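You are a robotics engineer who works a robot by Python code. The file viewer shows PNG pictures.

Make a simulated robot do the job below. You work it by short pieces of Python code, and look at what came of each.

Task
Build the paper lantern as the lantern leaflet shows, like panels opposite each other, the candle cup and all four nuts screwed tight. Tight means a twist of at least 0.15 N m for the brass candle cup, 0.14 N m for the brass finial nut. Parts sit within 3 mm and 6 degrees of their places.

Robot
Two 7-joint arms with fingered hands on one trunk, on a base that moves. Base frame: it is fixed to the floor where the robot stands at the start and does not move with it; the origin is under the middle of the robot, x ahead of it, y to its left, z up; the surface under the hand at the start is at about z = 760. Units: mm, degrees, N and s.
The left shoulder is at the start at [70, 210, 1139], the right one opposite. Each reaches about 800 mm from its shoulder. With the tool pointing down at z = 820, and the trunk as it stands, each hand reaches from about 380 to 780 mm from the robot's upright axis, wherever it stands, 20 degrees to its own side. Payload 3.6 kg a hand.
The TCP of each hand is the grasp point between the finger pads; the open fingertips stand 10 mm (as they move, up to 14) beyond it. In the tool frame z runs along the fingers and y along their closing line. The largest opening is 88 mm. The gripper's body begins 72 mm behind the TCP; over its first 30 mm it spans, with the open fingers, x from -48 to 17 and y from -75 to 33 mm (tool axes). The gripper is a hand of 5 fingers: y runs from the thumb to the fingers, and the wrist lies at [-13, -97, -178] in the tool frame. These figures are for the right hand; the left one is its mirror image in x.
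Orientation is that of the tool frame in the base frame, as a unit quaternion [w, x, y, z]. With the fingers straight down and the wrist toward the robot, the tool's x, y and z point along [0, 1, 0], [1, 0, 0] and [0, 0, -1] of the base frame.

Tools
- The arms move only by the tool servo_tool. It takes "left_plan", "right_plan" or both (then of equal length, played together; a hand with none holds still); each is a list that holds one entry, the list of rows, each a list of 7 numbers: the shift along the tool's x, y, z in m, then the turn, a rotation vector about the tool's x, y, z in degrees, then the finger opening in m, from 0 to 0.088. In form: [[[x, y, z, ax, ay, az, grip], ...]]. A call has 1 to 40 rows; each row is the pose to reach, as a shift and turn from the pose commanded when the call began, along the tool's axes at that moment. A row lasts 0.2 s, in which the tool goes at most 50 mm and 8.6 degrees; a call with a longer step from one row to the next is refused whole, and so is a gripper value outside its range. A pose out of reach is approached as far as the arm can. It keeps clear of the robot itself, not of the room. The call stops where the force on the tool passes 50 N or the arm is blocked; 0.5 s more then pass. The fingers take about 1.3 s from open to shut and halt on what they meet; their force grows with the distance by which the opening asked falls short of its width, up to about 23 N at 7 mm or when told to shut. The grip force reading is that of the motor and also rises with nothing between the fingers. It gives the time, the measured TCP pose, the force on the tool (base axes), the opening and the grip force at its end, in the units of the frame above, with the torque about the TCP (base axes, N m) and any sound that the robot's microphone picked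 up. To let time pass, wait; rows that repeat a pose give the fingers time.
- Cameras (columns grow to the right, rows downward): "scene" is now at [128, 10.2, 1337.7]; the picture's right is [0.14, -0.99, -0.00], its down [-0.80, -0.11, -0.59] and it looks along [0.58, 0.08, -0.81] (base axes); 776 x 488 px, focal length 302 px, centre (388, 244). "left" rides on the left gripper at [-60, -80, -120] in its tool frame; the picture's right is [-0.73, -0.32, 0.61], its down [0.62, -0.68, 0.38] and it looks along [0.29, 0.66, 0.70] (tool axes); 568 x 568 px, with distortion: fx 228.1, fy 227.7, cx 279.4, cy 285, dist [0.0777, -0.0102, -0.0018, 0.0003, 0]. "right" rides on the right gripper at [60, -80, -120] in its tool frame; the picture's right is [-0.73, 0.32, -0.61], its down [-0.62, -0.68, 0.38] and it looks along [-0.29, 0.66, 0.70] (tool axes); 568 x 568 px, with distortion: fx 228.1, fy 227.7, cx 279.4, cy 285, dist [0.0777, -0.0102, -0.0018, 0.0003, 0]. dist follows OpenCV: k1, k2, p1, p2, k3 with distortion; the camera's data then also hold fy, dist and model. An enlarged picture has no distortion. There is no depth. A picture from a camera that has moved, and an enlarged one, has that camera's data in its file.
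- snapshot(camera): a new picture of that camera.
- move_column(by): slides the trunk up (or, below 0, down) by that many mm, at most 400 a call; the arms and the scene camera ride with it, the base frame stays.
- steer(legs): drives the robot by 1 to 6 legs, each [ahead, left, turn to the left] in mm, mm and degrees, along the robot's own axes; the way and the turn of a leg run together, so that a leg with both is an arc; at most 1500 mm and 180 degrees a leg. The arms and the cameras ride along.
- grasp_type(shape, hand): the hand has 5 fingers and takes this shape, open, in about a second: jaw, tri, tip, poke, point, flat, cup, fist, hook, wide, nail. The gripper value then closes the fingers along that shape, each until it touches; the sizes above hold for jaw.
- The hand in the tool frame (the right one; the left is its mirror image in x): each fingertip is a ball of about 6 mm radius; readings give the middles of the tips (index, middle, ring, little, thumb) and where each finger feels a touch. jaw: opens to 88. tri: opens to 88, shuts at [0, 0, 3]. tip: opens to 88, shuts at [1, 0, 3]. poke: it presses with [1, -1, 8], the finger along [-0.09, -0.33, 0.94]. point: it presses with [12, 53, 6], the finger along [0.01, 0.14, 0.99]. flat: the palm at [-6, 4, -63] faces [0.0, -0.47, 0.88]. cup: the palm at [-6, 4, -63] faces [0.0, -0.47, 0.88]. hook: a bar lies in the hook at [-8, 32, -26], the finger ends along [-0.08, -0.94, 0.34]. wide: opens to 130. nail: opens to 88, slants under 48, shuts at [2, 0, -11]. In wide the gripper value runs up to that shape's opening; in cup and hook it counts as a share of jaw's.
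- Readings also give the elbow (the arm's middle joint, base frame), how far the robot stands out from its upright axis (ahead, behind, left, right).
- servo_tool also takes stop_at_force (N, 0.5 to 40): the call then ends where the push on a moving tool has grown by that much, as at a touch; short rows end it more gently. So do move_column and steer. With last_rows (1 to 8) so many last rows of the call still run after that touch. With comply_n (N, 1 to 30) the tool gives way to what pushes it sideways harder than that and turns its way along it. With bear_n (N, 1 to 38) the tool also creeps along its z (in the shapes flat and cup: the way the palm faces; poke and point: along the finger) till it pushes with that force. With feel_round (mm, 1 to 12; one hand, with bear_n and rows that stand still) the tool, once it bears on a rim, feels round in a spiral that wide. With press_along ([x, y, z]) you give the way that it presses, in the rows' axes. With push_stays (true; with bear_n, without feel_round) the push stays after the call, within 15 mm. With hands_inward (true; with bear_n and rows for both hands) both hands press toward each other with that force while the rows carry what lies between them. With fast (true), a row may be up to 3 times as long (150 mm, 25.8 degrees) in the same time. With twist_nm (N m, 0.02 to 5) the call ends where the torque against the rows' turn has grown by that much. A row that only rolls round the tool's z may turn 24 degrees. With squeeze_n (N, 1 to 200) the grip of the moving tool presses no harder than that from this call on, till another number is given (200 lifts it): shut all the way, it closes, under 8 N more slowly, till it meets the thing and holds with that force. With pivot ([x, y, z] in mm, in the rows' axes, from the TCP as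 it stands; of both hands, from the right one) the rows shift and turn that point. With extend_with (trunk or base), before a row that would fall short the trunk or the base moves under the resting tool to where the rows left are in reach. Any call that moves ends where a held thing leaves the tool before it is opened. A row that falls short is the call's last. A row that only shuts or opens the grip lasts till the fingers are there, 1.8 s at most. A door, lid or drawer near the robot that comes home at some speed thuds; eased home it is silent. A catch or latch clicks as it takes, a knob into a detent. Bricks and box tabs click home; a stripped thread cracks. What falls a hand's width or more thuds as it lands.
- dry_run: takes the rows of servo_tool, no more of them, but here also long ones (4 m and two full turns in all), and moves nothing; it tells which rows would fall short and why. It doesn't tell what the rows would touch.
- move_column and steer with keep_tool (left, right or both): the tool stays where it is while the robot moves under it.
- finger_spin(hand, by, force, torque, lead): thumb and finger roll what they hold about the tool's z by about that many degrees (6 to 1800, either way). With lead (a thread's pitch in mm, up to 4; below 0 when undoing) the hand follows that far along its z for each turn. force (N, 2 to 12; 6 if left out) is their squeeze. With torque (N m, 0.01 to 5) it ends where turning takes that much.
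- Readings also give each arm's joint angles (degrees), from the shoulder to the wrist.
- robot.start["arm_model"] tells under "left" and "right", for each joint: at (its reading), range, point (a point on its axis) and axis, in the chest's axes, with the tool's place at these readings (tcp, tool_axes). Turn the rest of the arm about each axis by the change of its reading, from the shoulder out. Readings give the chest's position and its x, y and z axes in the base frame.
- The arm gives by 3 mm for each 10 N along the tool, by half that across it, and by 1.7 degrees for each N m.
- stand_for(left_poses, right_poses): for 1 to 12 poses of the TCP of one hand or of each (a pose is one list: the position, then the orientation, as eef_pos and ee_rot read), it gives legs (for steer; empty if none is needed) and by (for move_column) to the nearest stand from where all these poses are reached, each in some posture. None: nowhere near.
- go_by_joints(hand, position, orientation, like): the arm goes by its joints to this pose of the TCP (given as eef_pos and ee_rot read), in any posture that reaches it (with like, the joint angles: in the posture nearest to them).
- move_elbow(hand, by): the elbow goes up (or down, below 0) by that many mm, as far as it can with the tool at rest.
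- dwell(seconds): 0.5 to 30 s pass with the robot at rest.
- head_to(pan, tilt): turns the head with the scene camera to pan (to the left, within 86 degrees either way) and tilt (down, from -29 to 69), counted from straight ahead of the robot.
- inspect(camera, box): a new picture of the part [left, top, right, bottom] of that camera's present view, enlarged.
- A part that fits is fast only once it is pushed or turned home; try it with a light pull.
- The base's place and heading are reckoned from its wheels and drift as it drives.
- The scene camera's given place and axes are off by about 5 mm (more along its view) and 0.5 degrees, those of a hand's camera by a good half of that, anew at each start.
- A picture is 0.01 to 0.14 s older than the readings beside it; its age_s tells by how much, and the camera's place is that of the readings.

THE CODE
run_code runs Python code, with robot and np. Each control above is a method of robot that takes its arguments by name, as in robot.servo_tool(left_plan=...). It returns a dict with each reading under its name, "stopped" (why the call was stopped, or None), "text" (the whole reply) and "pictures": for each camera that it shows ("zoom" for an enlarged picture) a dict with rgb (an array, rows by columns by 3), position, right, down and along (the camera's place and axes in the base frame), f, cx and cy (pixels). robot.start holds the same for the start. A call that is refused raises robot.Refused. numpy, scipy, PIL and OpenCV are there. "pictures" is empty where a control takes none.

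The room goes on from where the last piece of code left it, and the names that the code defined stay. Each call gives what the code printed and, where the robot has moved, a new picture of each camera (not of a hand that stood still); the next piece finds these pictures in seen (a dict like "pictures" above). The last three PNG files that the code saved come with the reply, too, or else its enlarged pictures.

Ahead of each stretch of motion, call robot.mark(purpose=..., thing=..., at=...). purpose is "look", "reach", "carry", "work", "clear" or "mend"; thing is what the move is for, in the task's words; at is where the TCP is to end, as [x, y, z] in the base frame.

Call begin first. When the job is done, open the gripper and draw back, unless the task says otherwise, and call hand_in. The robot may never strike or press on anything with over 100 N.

Request:
begin()

```text
The code runs in /workdir/runs/start0.
time_s: 0.0
left_eef_pos: [438.2, 180.6, 1047.2]
left_ee_rot: [0.0, 0.707, 0.707, -0.001]
left_wrist_force: [-0.6, 0.5, -0.4]
left_moment: [0.03, 0.0, 0.01]
left_width: 87.7
left_gripper_force: 0.2
left_shape: jaw
left_fingertips: [[-4.8, 49.3, 1.9], [8.5, 50.4, 2.5], [22.8, 50.1, 0.2], [36.8, 48.1, -16.7], [0.0, -50.0, 1.0]]
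left_joint angles: [115.8, 60.9, -98.8, 135.2, 72.7, -80.9, 76.1]
left_elbow: [227.9, 465.0, 1214.1]
right_eef_pos: [536.0, -192.3, 1091.3]
right_ee_rot: [-0.001, 0.707, 0.707, -0.001]
right_wrist_force: [-0.3, -0.5, 0.0]
right_moment: [-0.01, 0.02, -0.03]
right_width: 87.6
right_gripper_force: 0.1
right_shape: jaw
right_fingertips: [[4.7, 49.8, 1.3], [-8.7, 50.3, 3.2], [-23.4, 49.9, -0.5], [-35.6, 47.7, -16.7], [1.2, -49.6, 0.6]]
right_joint angles: [110.0, 52.6, -90.2, 110.6, 75.3, -80.9, 59.3]
right_elbow: [266.9, -436.0, 1212.6]
trunk travel left (down, up): [-675.0, 265.0]
robot x, y, heading: [-2.0, 0.9, 0.1]
stands out: [599.0, 267.0, 529.0, 500.0]
chest position: [2.7, -0.1, 1138.1]
chest axes: [[1.0, 0.0, -0.0026], [0.0, 1.0, -0.0001], [0.0026, 0.0001, 1.0]]
head pan, tilt: [7.8, 53.9]
at 0 s; pictures: scene, right, left
```

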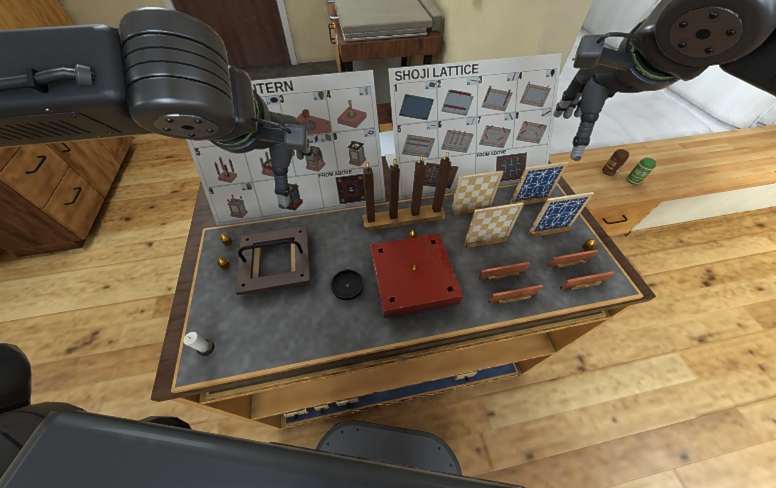

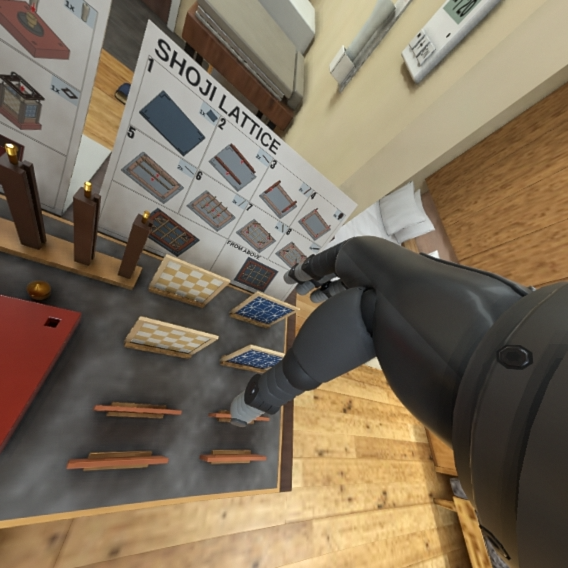

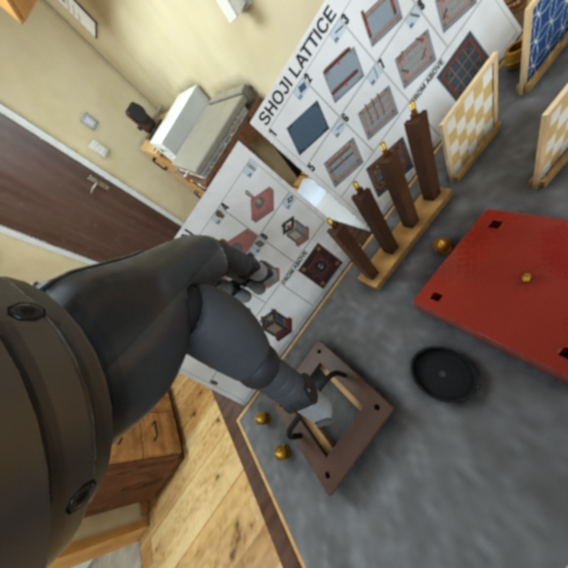

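```python
from PIL import Image
import os
print(robot.start.keys())
print(robot.start['arm_model'])
for k,v in robot.start['pictures'].items():
    print(k,{a:b for a,b in v.items() if a!='rgb'})
def zoom(cam,box,name):
    r=robot.inspect(camera=cam,box=box)
    p=r['pictures']['zoom']
    Image.fromarray(p['rgb']).save(name+'.png')
    print(name,p['rgb'].shape,{a:b for a,b in p.items() if a!='rgb'})
    return p
z1=zoom('scene',[180,60,390,230],'z1')
z2=zoom('scene',[280,70,390,150],'z2')
z3=zoom('scene',[290,130,390,210],'z3')
```

```text
dict_keys(['stopped', 'text', 'time_s', 'left_eef_pos', 'left_ee_rot', 'left_wrist_force', 'left_moment', 'left_width', 'left_gripper_force', 'left_shape', 'left_fingertips', 'left_joint angles', 'left_elbow', 'right_eef_pos', 'right_ee_rot', 'right_wrist_force', 'right_moment', 'right_width', 'right_gripper_force', 'right_shape', 'right_fingertips', 'right_joint angles', 'right_elbow', 'trunk travel left (down, up)', 'robot x, y, heading', 'stands out', 'chest position', 'chest axes', 'head pan, tilt', 'pictures', 'arm_model'])
{'left': {'at': [115.83, 60.9, -98.82, 135.17, 72.73, -80.94, 76.09], 'range': [[-66.0, 170.0], [-23.0, 147.0], [-147.0, 147.0], [2.0, 144.0], [-164.0, 164.0], [-81.0, 81.0], [-172.0, 172.0]], 'point': [[67.1, 142.3, 0.3], [67.1, 210.2, 0.3], [107.3, 290.6, 19.9], [225.7, 464.3, 72.7], [278.6, 383.0, 83.7], [335.0, 193.1, 87.3], [368.2, 193.2, 43.6]], 'axis': [[0.0, -1.0, -0.0001], [-0.438, -0.0001, 0.899], [-0.4372, -0.8738, -0.2131], [0.3124, 0.0746, -0.947], [-0.2844, 0.9585, -0.0183], [-0.7727, -0.2405, -0.5874], [-0.6051, -0.0001, 0.7961]], 'slides': [False, False, False, False, False, False, False], 'tcp': [432.6, 180.6, -90.1], 'tool_axes': [[-0.0001, 1.0, 0.0001], [1.0, 0.0001, 0.0042], [0.0042, 0.0001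, -1.0]]}, 'right': {'at': [110.0, 52.55, -90.19, 110.62, 75.29, -80.93, 59.29], 'range': [[-66.0, 170.0], [-23.0, 147.0], [-147.0, 147.0], [2.0, 144.0], [-164.0, 164.0], [-81.0, 81.0], [-172.0, 172.0]], 'point': [[67.1, -142.4, 0.3], [67.1, -210.4, 0.3], [119.6, -283.4, 19.6], [263.9, -436.2, 72.4], [333.5, -372.5, 97.6], [432.0, -204.5, 133.1], [465.3, -204.5, 89.4]], 'axis': [[0.0, -1.0, -0.0001], [0.3445, 0.0001, -0.9388], [0.5708, -0.7939, 0.2094], [-0.342, 0.0019, 0.9397], [0.4976, 0.8486, 0.1794], [0.6842, -0.5112, 0.5202], [0.605, -0.0006, -0.7962]], 'slides': [False, False, False, False, False, False, False], 'tcp': [529.6, -192.0, -44.3], 'tool_axes': [[0.0009, 1.0, -0.0001], [1.0, -0.0009, 0.004], [0.004, -0.0001, -1.0]]}}
scene {'position': array([ 128. ,   10.2, 1337.7]), 'right': array([ 1.352e-01, -9.908e-01, -3.000e-04]), 'down': array([-0.8024, -0.1093, -0.5867]), 'along': array([ 0.5812,  0.0795, -0.8098]), 'f': 302.0, 'cx': 388.0, 'cy': 244.0, 'age_s': 0.126}
right {'position': array([ 454.7, -132.8, 1212.1]), 'right': array([ 0.3241, -0.7262,  0.6063]), 'down': array([-0.6824, -0.6233, -0.3817]), 'along': array([ 0.6551, -0.29  , -0.6976]), 'f': 228.1, 'cx': 279.4, 'cy': 285.0, 'fy': 227.7, 'dist': array([ 0.0777, -0.0102, -0.0018,  0.0003,  0.    ]), 'model': 'radial', 'age_s': 0.117}
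left {'position': array([ 359.3,  121.7, 1167.5]), 'right': array([-0.3235, -0.7253, -0.6079]), 'down': array([-0.6814,  0.6242, -0.3821]), 'along': array([ 0.6565,  0.2906, -0.6961]), 'f': 228.1, 'cx': 279.4, 'cy': 285.0, 'fy': 227.7, 'dist': array([ 0.0777, -0.0102, -0.0018,  0.0003,  0.    ]), 'model': 'radial', 'age_s': 0.103}
z1 (488, 776, 3) {'position': array([ 128. ,   10.2, 1337.7]), 'right': array([ 1.352e-01, -9.908e-01, -3.000e-04]), 'down': array([-0.8024, -0.1093, -0.5867]), 'along': array([ 0.5812,  0.0795, -0.8098]), 'f': 867.0, 'cx': 683.7, 'cy': 528.2, 'age_s': 0.126}
z2 (488, 776, 3) {'position': array([ 128. ,   10.2, 1337.7]), 'right': array([ 1.352e-01, -9.908e-01, -3.000e-04]), 'down': array([-0.8024, -0.1093, -0.5867]), 'along': array([ 0.5812,  0.0795, -0.8098]), 'f': 1842.5, 'cx': 711.3, 'cy': 1061.4, 'age_s': 0.126}
z3 (488, 776, 3) {'position': array([ 128. ,   10.2, 1337.7]), 'right': array([ 1.352e-01, -9.908e-01, -3.000e-04]), 'down': array([-0.8024, -0.1093, -0.5867]), 'along': array([ 0.5812,  0.0795, -0.8098]), 'f': 1842.5, 'cx': 680.8, 'cy': 695.4, 'age_s': 0.126}
at 0 s; pictures: z1.png, z2.png, z3.png
```

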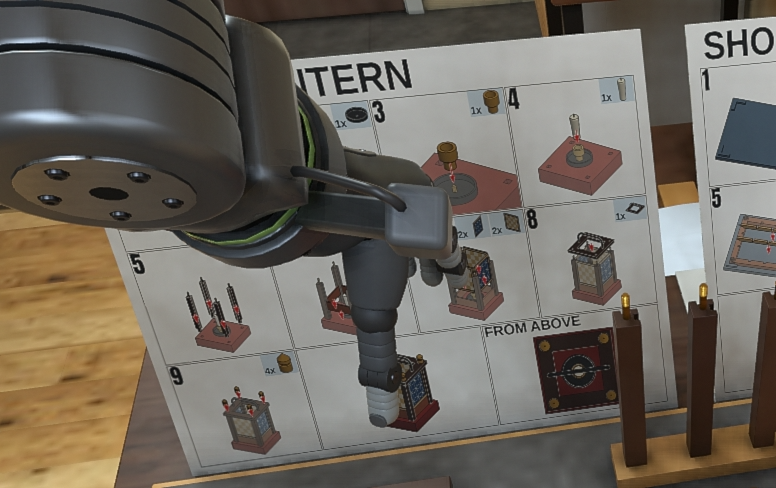

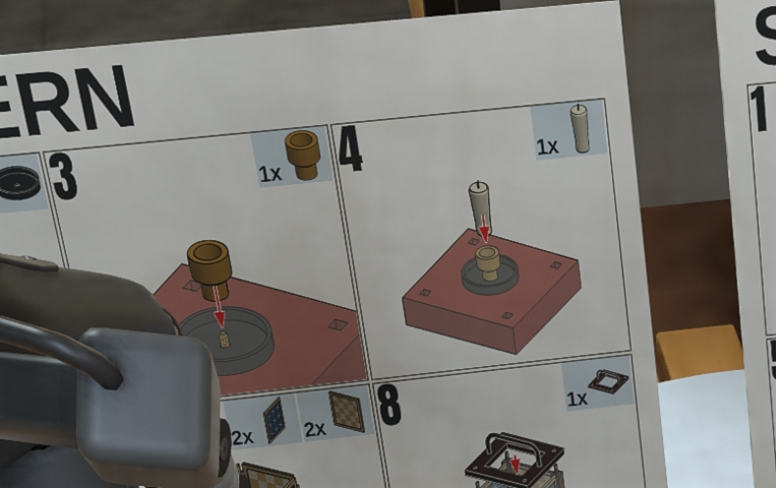

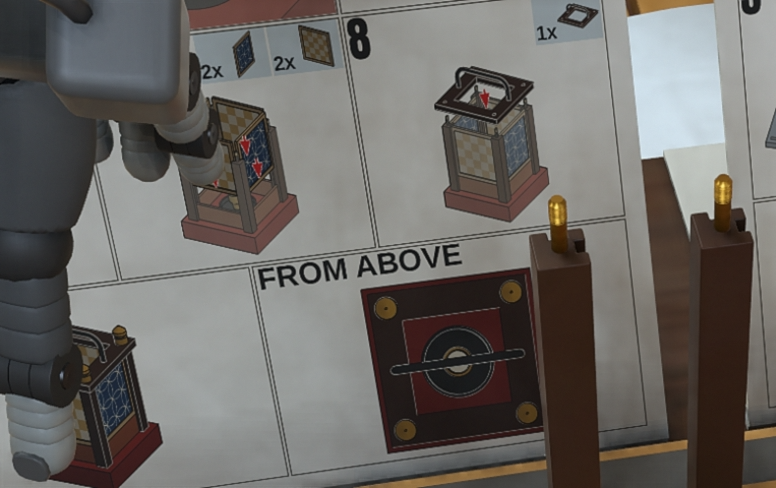

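```python
z4=zoom('scene',[350,140,470,240],'z4')
z5=zoom('scene',[320,220,470,320],'z5')
z6=zoom('scene',[440,150,620,310],'z6')
```

```text
z4 (488, 776, 3) {'position': array([ 128. ,   10.2, 1337.7]), 'right': array([ 1.352e-01, -9.908e-01, -3.000e-04]), 'down': array([-0.8024, -0.1093, -0.5867]), 'along': array([ 0.5812,  0.0795, -0.8098]), 'f': 1474.0, 'cx': 280.6, 'cy': 507.5, 'age_s': 0.126}
z5 (488, 776, 3) {'position': array([ 128. ,   10.2, 1337.7]), 'right': array([ 1.352e-01, -9.908e-01, -3.000e-04]), 'down': array([-0.8024, -0.1093, -0.5867]), 'along': array([ 0.5812,  0.0795, -0.8098]), 'f': 1474.0, 'cx': 353.8, 'cy': 117.1, 'age_s': 0.126}
z6 (488, 776, 3) {'position': array([ 128. ,   10.2, 1337.7]), 'right': array([ 1.352e-01, -9.908e-01, -3.000e-04]), 'down': array([-0.8024, -0.1093, -0.5867]), 'along': array([ 0.5812,  0.0795, -0.8098]), 'f': 921.2, 'cx': -45.1, 'cy': 286.7, 'age_s': 0.126}
at 0 s; pictures: z4.png, z5.png, z6.png
```

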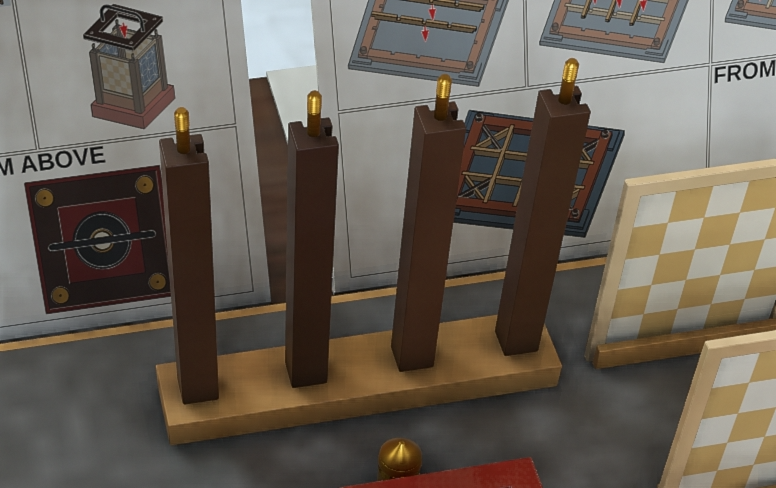

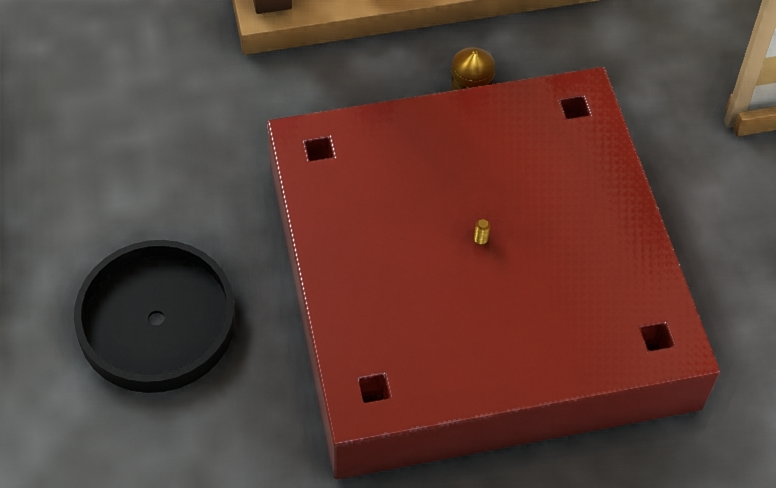

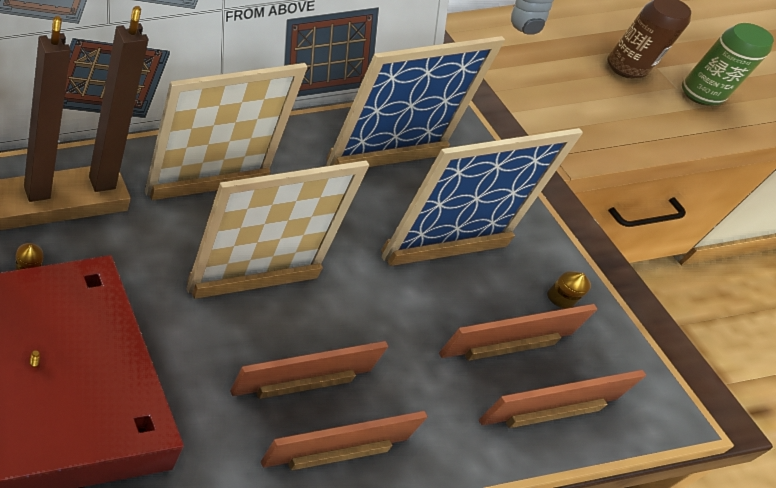

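```python
z7=zoom('scene',[200,210,330,300],'z7')
z8=zoom('scene',[160,310,250,370],'z8')
z9=zoom('scene',[190,140,310,225],'z9')
```

```text
z7 (488, 776, 3) {'position': array([ 128. ,   10.2, 1337.7]), 'right': array([ 1.352e-01, -9.908e-01, -3.000e-04]), 'down': array([-0.8024, -0.1093, -0.5867]), 'along': array([ 0.5812,  0.0795, -0.8098]), 'f': 1637.8, 'cx': 1054.9, 'cy': 184.4, 'age_s': 0.126}
z8 (488, 776, 3) {'position': array([ 128. ,   10.2, 1337.7]), 'right': array([ 1.352e-01, -9.908e-01, -3.000e-04]), 'down': array([-0.8024, -0.1093, -0.5867]), 'along': array([ 0.5812,  0.0795, -0.8098]), 'f': 2456.6, 'cx': 1876.4, 'cy': -536.8, 'age_s': 0.126}
z9 (488, 776, 3) {'position': array([ 128. ,   10.2, 1337.7]), 'right': array([ 1.352e-01, -9.908e-01, -3.000e-04]), 'down': array([-0.8024, -0.1093, -0.5867]), 'along': array([ 0.5812,  0.0795, -0.8098]), 'f': 1734.1, 'cx': 1180.3, 'cy': 597.1, 'age_s': 0.126}
at 0 s; pictures: z7.png, z8.png, z9.png
```

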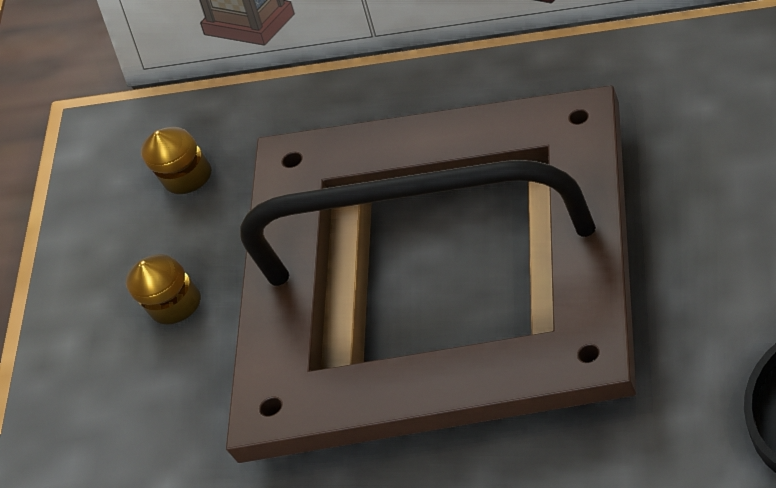

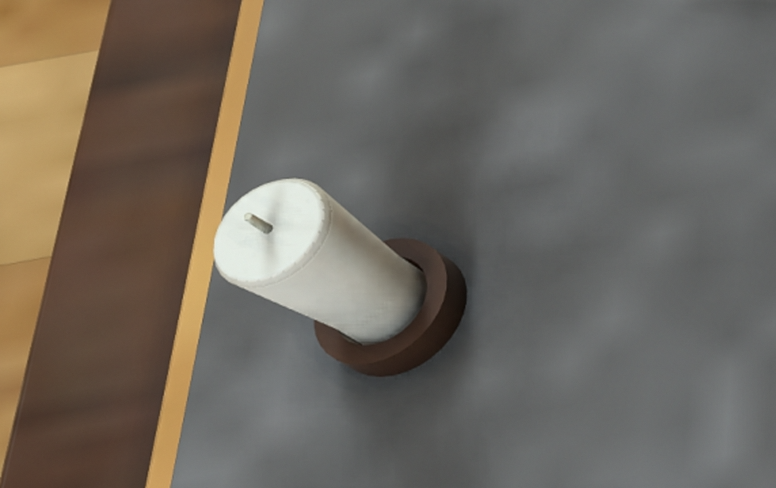

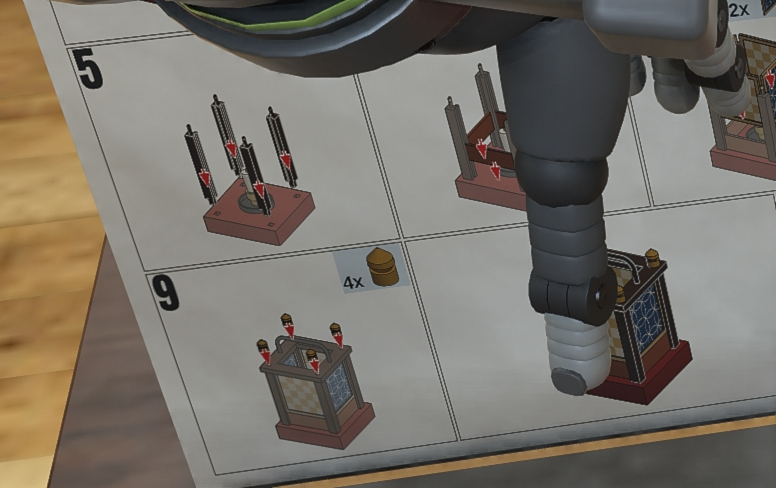

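```python
a=zoom('left',[440,0,568,128],'a')
b=zoom('right',[120,220,320,400],'b')
c=zoom('left',[310,90,460,300],'c')
```

```text
a (568, 568, 3) {'position': array([ 359.3,  121.7, 1167.5]), 'right': array([-0.3235, -0.7253, -0.6079]), 'down': array([-0.6814,  0.6242, -0.3821]), 'along': array([ 0.6565,  0.2906, -0.6961]), 'f': 1117.4, 'cx': -710.8, 'cy': 1261.7, 'age_s': 0.103}
b (568, 568, 3) {'position': array([ 454.7, -132.8, 1212.1]), 'right': array([ 0.3241, -0.7262,  0.6063]), 'down': array([-0.6824, -0.6233, -0.3817]), 'along': array([ 0.6551, -0.29  , -0.6976]), 'f': 665.2, 'cx': 449.8, 'cy': 212.9, 'age_s': 0.117}
c (568, 568, 3) {'position': array([ 359.3,  121.7, 1167.5]), 'right': array([-0.3235, -0.7253, -0.6079]), 'down': array([-0.6814,  0.6242, -0.3821]), 'along': array([ 0.6565,  0.2906, -0.6961]), 'f': 645.9, 'cx': -2.7, 'cy': 525.5, 'age_s': 0.103}
at 0 s; pictures: a.png, b.png, c.png
```

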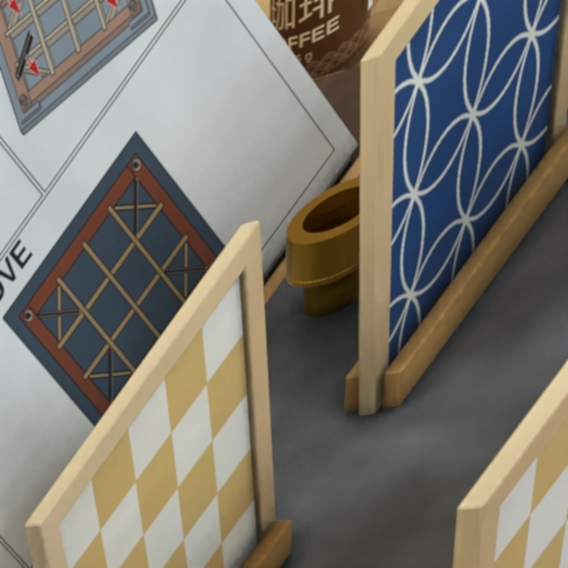

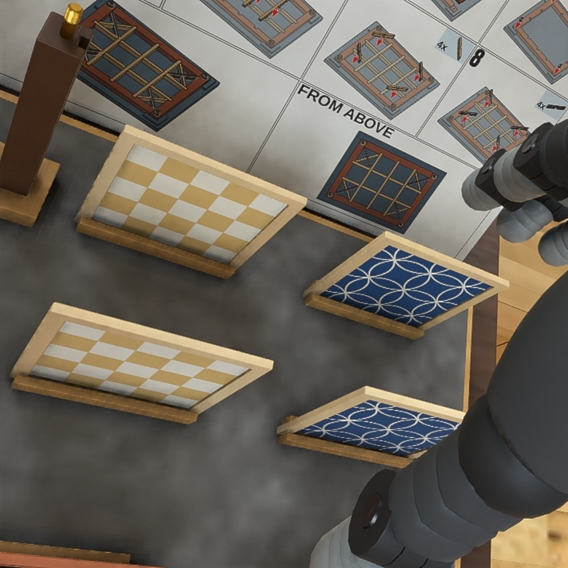

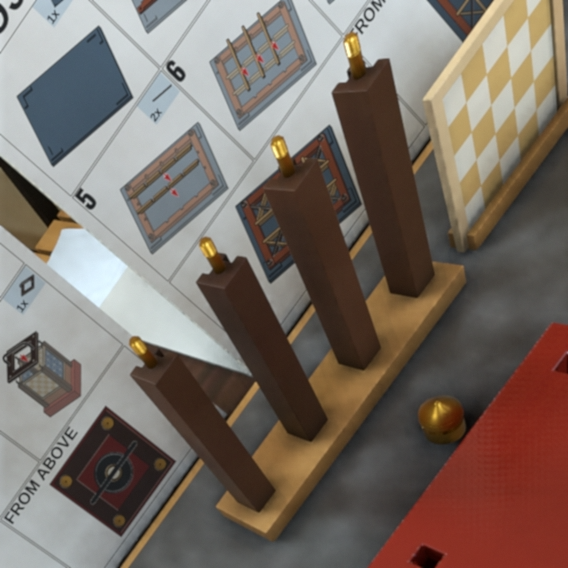

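```python
import cv2
from scipy.spatial.transform import Rotation as Rot
np.set_printoptions(precision=2,suppress=True,linewidth=160)
def ray(p,u,v):
    if 'dist' in p and p.get('dist') is not None and np.any(p['dist']):
        K=np.array([[p['f'],0,p['cx']],[0,p.get('fy',p['f']),p['cy']],[0,0,1.]])
        xy=cv2.undistortPointsIter(np.array([[[u,v]]],float),K,np.array(p['dist'],float),None,None,(3,100,1e-9))[0,0]
    else:
        xy=np.array([(u-p['cx'])/p['f'],(v-p['cy'])/p.get('fy',p['f'])])
    d=xy[0]*np.array(p['right'])+xy[1]*np.array(p['down'])+np.array(p['along'])
    return np.array(p['position'],float),d/np.linalg.norm(d)
def onz(p,u,v,z):
    o,d=ray(p,u,v); return o+d*(z-o[2])/d[2]
def onplane(p,u,v,ax,val):
    o,d=ray(p,u,v); return o+d*(val-o[ax])/d[ax]
def tri(*obs):
    A=np.zeros((3,3));b=np.zeros(3);R=[]
    for p,u,v in obs:
        o,d=ray(p,u,v);M=np.eye(3)-np.outer(d,d);A+=M;b+=M@o;R.append((o,M))
    X=np.linalg.solve(A,b)
    return X,np.array([np.linalg.norm(M@(X-o)) for o,M in R])
def proj(p,X):
    X=np.atleast_2d(np.array(X,float))-np.array(p['position'])
    c=np.stack([X@np.array(p['right']),X@np.array(p['down']),X@np.array(p['along'])],1)
    x=c[:,0]/c[:,2];y=c[:,1]/c[:,2]
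    if 'dist' in p and p.get('dist') is not None:
        k1,k2,p1,p2,k3=p['dist'];r2=x*x+y*y;f=1+k1*r2+k2*r2*r2+k3*r2**3
        x,y=x*f+2*p1*x*y+p2*(r2+2*x*x),y*f+p1*(r2+2*y*y)+2*p2*x*y
    return np.stack([p['f']*x+p['cx'],p.get('fy',p['f'])*y+p['cy']],1).squeeze()
def zoom(cam,box,name,show=True):
    r=robot.inspect(camera=cam,box=[int(round(x)) for x in box])
    p=r['pictures']['zoom']
    if show: Image.fromarray(p['rgb']).save(name+'.png')
    return p
S0=robot.start['pictures']['scene'];L0=robot.start['pictures']['left'];R0=robot.start['pictures']['right']
for nm,(u,v),(u2,v2) in [('p1',(181,108),(136,337)),('p2',(314,91),(205,238)),('p3',(444,75),(278,136)),('p4',(571,59),(351,33))]:
    print(nm,tri((z4,u,v),(c,u2,v2)))
print('nut',tri((z4,399,441),(c,439,402)))
print('hole',tri((z5,319,148),(c,428,556)))
print('corner',tri((z5,604,68),(c,553,324)))
print('panel',tri((z6,169,82),(b,125,126),(a,27,523)))
print('panel',tri((z6,306,65),(b,307,198),(a,257,222)))
print('panel',tri((z6,376,52),(b,386,232),(a,361,58)))
d=zoom('left',[400,190,568,390],'d')
e=zoom('right',[0,270,200,480],'e')
f=zoom('right',[0,120,160,310],'f')
```

```text
p1 (array([572.49, 109.02, 972.4 ]), array([0.84, 0.84]))
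p2 (array([595.62,  60.78, 967.3 ]), array([0.74, 0.74]))
p3 (array([614.33,  11.19, 965.72]), array([0.74, 0.74]))
p4 (array([633.9 , -38.71, 963.77]), array([0.77, 0.77]))
nut (array([550.04,  12.46, 813.96]), array([1.84, 1.84]))
hole (array([485.54,  72.31, 816.86]), array([2.39, 2.39]))
corner (array([547.71, -46.93, 814.01]), array([1.48, 1.48]))
panel (array([660.16, -79.08, 881.55]), array([4.3 , 2.55, 2.13]))
panel (array([ 694.38, -179.56,  881.11]), array([3.89, 2.92, 2.47]))
panel (array([ 715.49, -232.83,  880.88]), array([3.59, 2.77, 0.92]))
at 0 s; pictures: d.png, e.png, f.png
```

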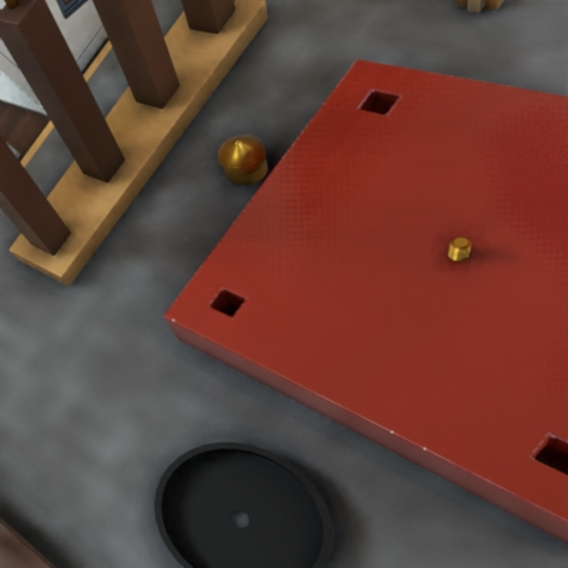

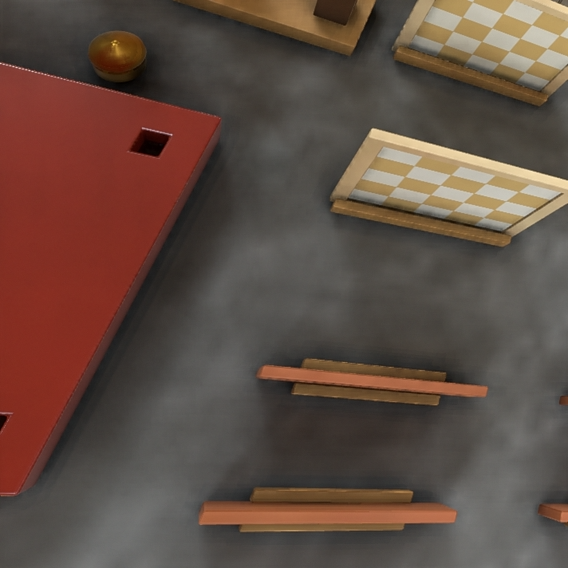

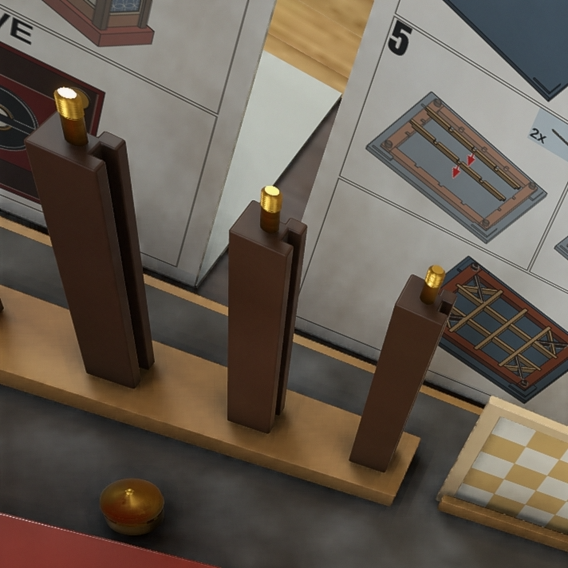

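```python
import time
g=zoom('right',[0,130,100,215],'g')
h=zoom('scene',[355,150,455,185],'h')
i_=zoom('scene',[205,150,290,190],'i')
for nm,(u,v) in dict(c1=(269,121),c2=(604,68),c3=(718,372),c4=(335,444),h1=(319,148),h2=(575,107),h3=(656,336),h4=(373,388),stud=(481,241)).items():
    print(nm,onz(z5,u,v,812))
print('dish',onz(z5,156,318,765),onz(z5,75,313,775),onz(z5,235,307,775))
print('candle base',onz(z8,390,310,765))
print('frame',[onz(z7,u,v,785) for u,v in [(291,159),(578,117),(588,353),(270,406)]])
print('nuts',onz(z7,158,131,795),onz(z7,143,262,795),onz(z6,577,274,795),onz(z4,399,441,795))
print('cup',onz(a,335,305,760))
print('mat', [onz(S0,u,v,760) for u,v in [(204,229),(173,390),(641,296)]])
```

```text
c1 [498.17  98.46 812.  ]
c2 [547.65 -46.37 812.  ]
c3 [402.49 -96.06 812.  ]
c4 [352.57  48.18 812.  ]
h1 [486.86  74.53 812.  ]
h2 [523.98 -34.45 812.  ]
h3 [415.03 -71.77 812.  ]
h4 [377.49  36.84 812.  ]
stud [449.5    0.91 812.  ]
dish [420.03 137.37 765.  ] [412.6  170.18 775.  ] [424.76 102.53 775.  ]
candle base [254.11 373.18 765.  ]
frame [array([494.31, 385.3 , 785.  ]), array([532.45, 272.28, 785.  ]), array([420.23, 232.97, 785.  ]), array([381.55, 345.62, 785.  ])]
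nuts [494.14 439.72 795.  ] [431.23 415.87 795.  ] [ 590.61 -387.8   795.  ] [563.25  13.56 795.  ]
cup [ 766.47 -279.18  760.  ]
mat [array([526.73, 519.89, 760.  ]), array([179.28, 397.03, 760.  ]), array([ 480.74, -477.64,  760.  ])]
at 0 s; pictures: g.png, h.png, i.png
```

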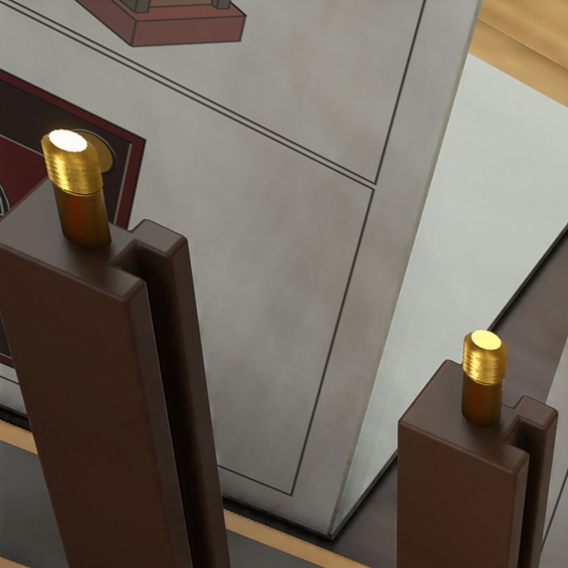

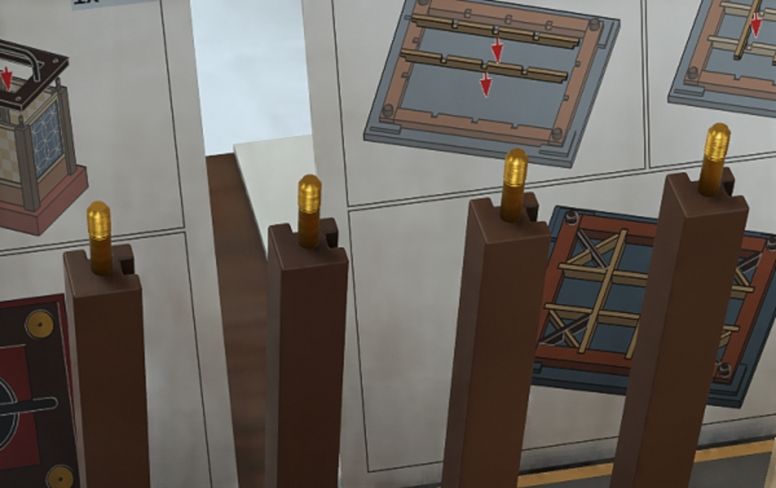

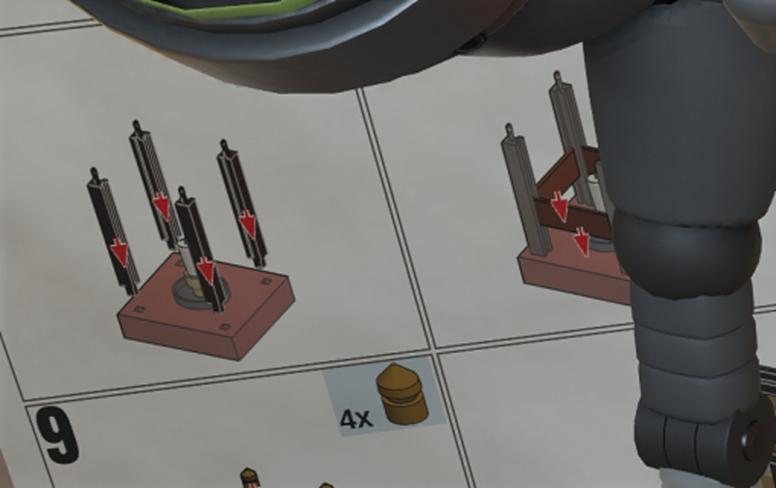

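```python
from scipy.optimize import least_squares
AM=robot.start['arm_model']
ST=dict(robot.start)
def qR(q): return Rot.from_quat([q[1],q[2],q[3],q[0]]).as_matrix()
def Rq(R):
    q=Rot.from_matrix(R).as_quat(); return [float(q[3]),float(q[0]),float(q[1]),float(q[2])]
def rodr(a,t):
    K=np.array([[0,-a[2],a[1]],[a[2],0,-a[0]],[-a[1],a[0],0]]);return np.eye(3)+np.sin(t)*K+(1-np.cos(t))*K@K
AMn={h:dict(at=np.array(AM[h]['at']),pt=np.array(AM[h]['point']),ax=np.array([np.array(a)/np.linalg.norm(a) for a in AM[h]['axis']]),tcp=np.array(AM[h]['tcp']),R=np.array(AM[h]['tool_axes']).T,rng=np.array(AM[h]['range'])) for h in AM}
def fk(h,q,chest=None,jac=False):
    m=AMn[h];R=np.eye(3);t=np.array(ST['chest position'] if chest is None else chest,float)
    pts=[];axs=[]
    for i in range(7):
        pts.append(R@m['pt'][i]+t);axs.append(R@m['ax'][i])
        Ri=rodr(m['ax'][i],np.radians(q[i]-m['at'][i]));ti=m['pt'][i]-Ri@m['pt'][i]
        t=R@ti+t;R=R@Ri
    p=R@m['tcp']+t
    if jac:
        J=np.array([np.r_[np.cross(a,p-o),a] for a,o in zip(axs,pts)]).T
        return p,R@m['R'],np.array(pts),J
    return p,R@m['R'],np.array(pts)
def ik(h,p,R,q0,chest=None,it=60,margin=2):
    m=AMn[h];q=np.array(q0,float);lo=m['rng'][:,0]+margin;hi=m['rng'][:,1]-margin;q=np.clip(q,lo,hi)
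    W=np.array([1,1,1,300,300,300.])
    for k in range(it):
        pp,RR,_,J=fk(h,q,chest,True)
        e=np.r_[p-pp,Rot.from_matrix(R@RR.T).as_rotvec()]*W
        if np.linalg.norm(e)<0.2: break
        Jw=J*W[:,None];free=np.ones(7,bool)
        for _ in range(4):
            Jf=Jw*free
            dq=np.degrees(Jf.T@np.linalg.solve(Jf@Jf.T+np.eye(6)*100,e))
            bad=((q<=lo+1e-6)&(dq<0))|((q>=hi-1e-6)&(dq>0))
            if not bad.any():break
            free&=~bad
        s=np.abs(dq).max()
        if s>15:dq*=15/s
        q=np.clip(q+dq,lo,hi)
    return q,np.linalg.norm(e)
R_DOWN=np.array([[0,1,0],[1,0,0],[0,0,-1.]])
def Rz(d): return Rot.from_euler('z',d,degrees=True).as_matrix()
def Rdown(yaw): return Rz(yaw)@R_DOWN
rng_=np.random.default_rng(0)
def ikall(h,p,R,chest=None,n=12):
    m=AMn[h];out=[]
    for k in range(n):
        q0=m['at'] if k==0 else rng_.uniform(m['rng'][:,0],m['rng'][:,1])
        q,e=ik(h,np.array(p,float),R,q0,chest)
        if e<1: out.append(q)
    return out
for h in ['left','right']:
    for nm,p in [('baseLow',[453,0,835]),('baseHigh',[453,0,1000]),('cup',[766,-279,785]),('post',[600,40,920])]:
        for cz in [1138,1300]:
            s=''
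            for yaw in range(-180,180,20):
                o=ikall(h,p,Rdown(yaw+19),[2.7,0,cz],n=5)
                s+=('%5d'%yaw if o else '    .')
            print(h,nm,cz,s)
```

```text
left baseLow 1138  -180 -160 -140 -120 -100  -80  -60  -40  -20    0   20   40   60   80    .    .    .    .
left baseLow 1300  -180 -160 -140 -120 -100  -80  -60  -40  -20    0   20   40   60    .    .    .    .    .
left baseHigh 1138     . -160 -140 -120 -100  -80  -60  -40  -20    0   20   40   60    .    .    .    .    .
left baseHigh 1300  -180 -160 -140 -120 -100  -80  -60  -40  -20    0   20   40   60   80    .    .    .    .
left cup 1138     .    .    .    .    .    .    .    .    .    .    .    .    .    .    .    .    .    .
left cup 1300     .    .    .    .    .    .    .    .    .    .    .    .    .    .    .    .    .    .
left post 1138     .    .    . -120 -100  -80  -60  -40  -20    0   20   40    .    .    .    .    .    .
left post 1300     .    .    . -120 -100  -80  -60  -40  -20    0   20   40    .    .    .    .    .    .
right baseLow 1138     .    .    .    . -100  -80  -60  -40  -20    0   20   40   60   80  100  120  140    .
right baseLow 1300     .    .    .    . -100  -80  -60  -40  -20    0   20   40   60   80  100  120  140    .
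right baseHigh 1138     .    .    .    . -100  -80  -60  -40  -20    0   20   40   60   80  100  120    .    .
right baseHigh 1300     .    .    .    . -100  -80  -60  -40  -20    0   20   40   60   80  100  120  140    .
right cup 1138     .    .    .    .    .    .    .    .    .    .    .    .    .    .    .    .    .    .
right cup 1300     .    .    .    .    .    .    .    .    .    .    .    .    .    .    .    .    .    .
right post 1138     .    .    .    .    .    .  -60  -40  -20    0   20   40   60   80    .    .    .    .
right post 1300     .    .    .    .    .    .  -60  -40  -20    0   20   40   60    .    .    .    .    .
at 0 s; pictures: none, as the robot has not moved
```

```python
a2=zoom('left',[485,20,560,105],'a2')
b2=zoom('right',[215,270,310,345],'b2')
s2=zoom('scene',[470,140,580,215],'s2')
```

```text
at 0 s; pictures: a2.png, b2.png, s2.png
```

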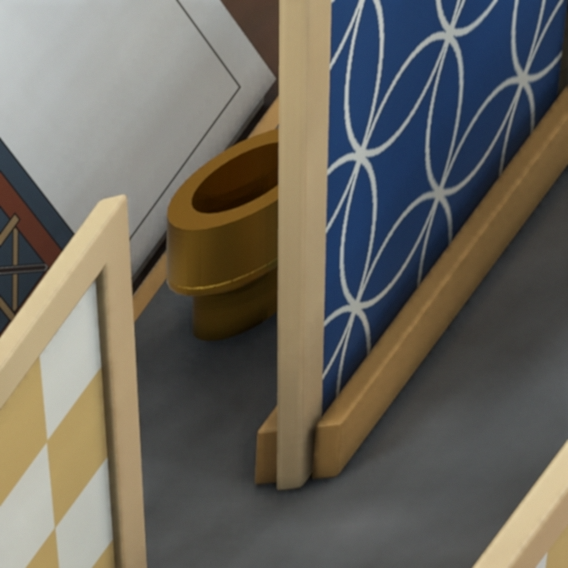

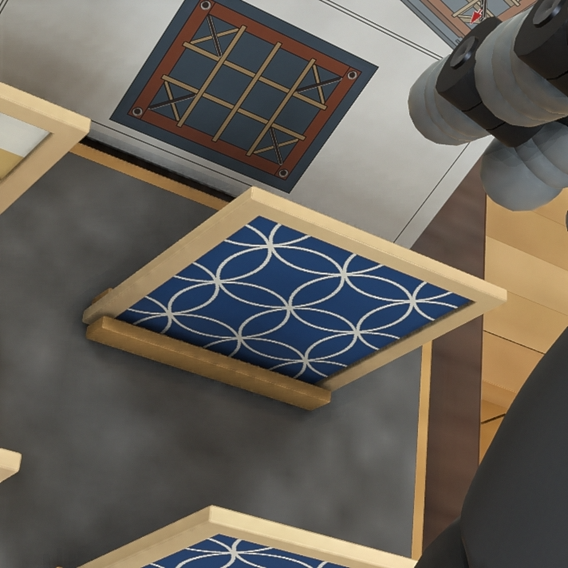

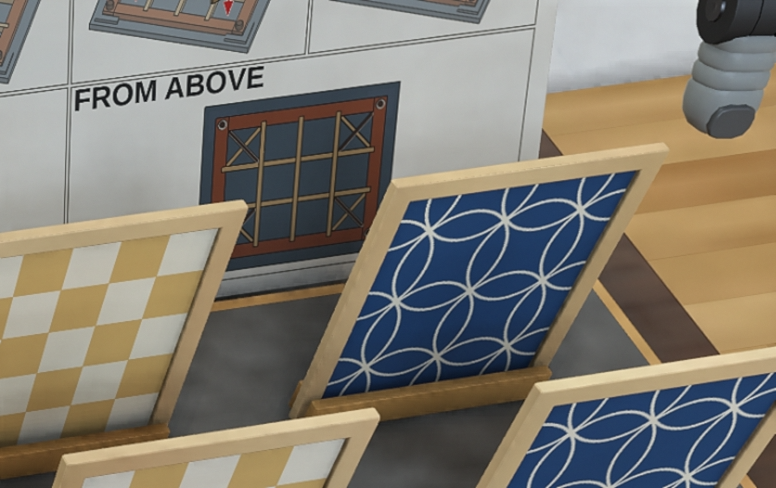

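```python
z4['cam']=z5['cam']=z6['cam']=z7['cam']=z8['cam']=s2['cam']=h_cam='scene' if False else 'scene'
hz=zoom('scene',[355,150,455,185],'h',False)
for p in [z1,z2,z3,z4,z5,z6,z7,z8,z9,s2,hz,S0]:p['cam']='scene'
a=zoom('left',[440,0,568,128],'a',False);b=zoom('right',[120,220,320,400],'b',False)
for p in [a,a2,c,d,L0]:p['cam']='left'
e=zoom('right',[0,270,200,480],'e',False)
for p in [b,b2,e,f,g,R0]:p['cam']='right'
CAL={k:np.zeros(6) for k in ['scene','left','right']}
def camR(p):
    R=np.array([p['right'],p['down'],p['along']],float).T
    U,_,Vt=np.linalg.svd(R);return U@Vt
def fix(p,cal=None):
    cal=CAL if cal is None else cal
    x=cal[p['cam']];R=camR(p);q=dict(p)
    q['position']=np.array(p['position'])+R@x[:3]
    R2=R@Rot.from_rotvec(np.radians(x[3:])).as_matrix()
    q['right'],q['down'],q['along']=R2.T
    return q
OBS0={
'p1':[(hz,98,204),(c,137,340)],'p2':[(hz,309,177),(c,206,241),(g,68,139)],'p3':[(hz,516,151),(c,278,139),(g,486,340)],'p4':[(hz,718,126),(c,352,36),(f,436,270)],
'c1':[(z5,269,121),(d,167,317)],'c2':[(z5,604,68),(d,357,61),(e,221,117)],'c3':[(z5,718,372),(e,19,494)],
'h1':[(z5,319,148),(d,228,302)],'h2':[(z5,575,107),(d,379,102),(e,151,142)],
'stud':[(z5,483,224),(d,460,244)],'dish':[(z5,156,318),(d,241,520)],
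'nutB':[(z4,399,441),(d,240,146),(e,114,44),(f,129,490)],
'n1':[(s2,431,231),(b2,270,245)],'n2':[(s2,507,219),(b2,344,274)],'n3':[(s2,396,303),(b2,219,282),(a2,362,155)],'n4':[(s2,470,291),(b2,291,308),(a2,450,35)],
'n5':[(s2,366,370),(b2,167,313),(a2,357,307)],'n6':[(s2,437,358),(b2,240,339),(a2,440,193)],'n7':[(s2,507,347),(b2,306,360),(a2,524,79)],
'l1':[(s2,204,107),(a,3,318)],'l2':[(s2,400,82),(b2,377,66),(a,135,132)],
'panTR':[(s2,668,150),(b2,507,296)],'footL':[(a2,331,477),(b2,86,338)],'footR':[(s2,551,386),(b2,311,410)],
}
def BA(OBS,prior=True,sig=1.5):
    names=list(OBS);X0=np.array([tri(*[(fix(p),u,v) for p,u,v in OBS[n]])[0] for n in names])
    cams=['scene','left','right']
    sg={'scene':np.array([3,3,5,.4,.4,.4]),'left':np.array([1.7,1.7,2.8,.25,.25,.25]),'right':np.array([1.7,1.7,2.8,.25,.25,.25])}
    def res(x):
        cal={k:x[6*i:6*i+6] for i,k in enumerate(cams)};X=x[18:].reshape(-1,3);r=[];cache={}
        for n,Xi in zip(names,X):
            for p,u,v in OBS[n]:
                if id(p) not in cache: cache[id(p)]=fix(p,cal)
                r+=list((proj(cache[id(p)],Xi)-[u,v])/sig)
        for k in cams:r+=list(cal[k]/sg[k])
        return np.array(r)
    s=least_squares(res,np.r_[np.concatenate([CAL[k] for k in cams]),X0.ravel()],loss='soft_l1')
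    return {k:s.x[6*i:6*i+6] for i,k in enumerate(cams)},dict(zip(names,s.x[18:].reshape(-1,3))),s
cal,PT,s=BA(OBS0)
print(cal,np.sqrt(np.mean(s.fun**2)))
CAL.update(cal)
th=np.degrees(np.arctan2(*(PT['c2']-PT['c3'])[[1,0]]));print(th)
O=(PT['c1']+PT['c3'])/2*[1,1,0]
def TT(X): return Rz(-th)@(np.array(X)-O)
for n in PT:print(n,PT[n],TT(PT[n]))
```

```text
{'scene': array([ 4.54, -0.14, -4.13, -0.12,  0.13, -0.38]), 'left': array([-0.17,  0.11,  0.07,  0.06, -0.02, -0.03]), 'right': array([-0.71, -0.31,  0.33, -0.06,  0.02,  0.19])} 0.5757956771550334
19.408336159765298
p1 [589.25 108.4  957.04] [164.41  63.31 957.04]
p2 [610.03  57.64 955.05] [167.14   8.52 955.05]
p3 [628.12   6.04 954.91] [167.05 -46.15 954.91]
p4 [645.73 -45.23 955.02] [ 166.62 -100.37  955.02]
c1 [503.08  93.97 803.36] [ 78.34  78.33 803.36]
c2 [555.96 -53.5  802.46] [ 79.21 -78.33 802.46]
c3 [ 407.37 -105.85  802.45] [-78.34 -78.33 802.45]
h1 [492.2  69.3 803.1] [ 59.88  58.68 803.1 ]
h2 [530.74 -41.44 803.85] [ 59.43 -58.58 803.85]
stud [456.26  -5.81 813.9 ] [  1.02  -0.22 813.9 ]
dish [416.72 130.44 767.85] [  9.   141.42 767.85]
nutB [562.     6.75 794.64] [104.92 -23.51 794.64]
n1 [ 720.62 -257.92  856.19] [ 166.58 -325.86  856.19]
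n2 [ 730.04 -286.22  857.16] [ 166.07 -355.67  857.16]
n3 [ 720.26 -259.09  821.22] [ 165.85 -326.83  821.22]
n4 [ 730.91 -288.08  820.67] [ 166.27 -357.72  820.67]
n5 [ 717.57 -258.36  788.63] [ 163.56 -325.26  788.63]
n6 [ 728.91 -288.16  787.46] [ 164.35 -357.12  787.46]
n7 [ 739.06 -316.62  787.46] [ 164.47 -387.34  787.46]
l1 [ 819.79 -192.24  826.64] [ 281.94 -296.86  826.64]
l2 [ 850.09 -274.46  825.47] [ 283.2  -384.47  825.47]
panTR [ 754.56 -339.69  875.2 ] [ 171.42 -414.25  875.2 ]
footL [ 705.03 -242.56  762.99] [ 156.98 -306.18  762.99]
footR [ 727.14 -332.03  780.25] [ 148.11 -397.91  780.25]
at 0 s; pictures: 024_zoom.png, 025_zoom.png, 026_zoom.png
```

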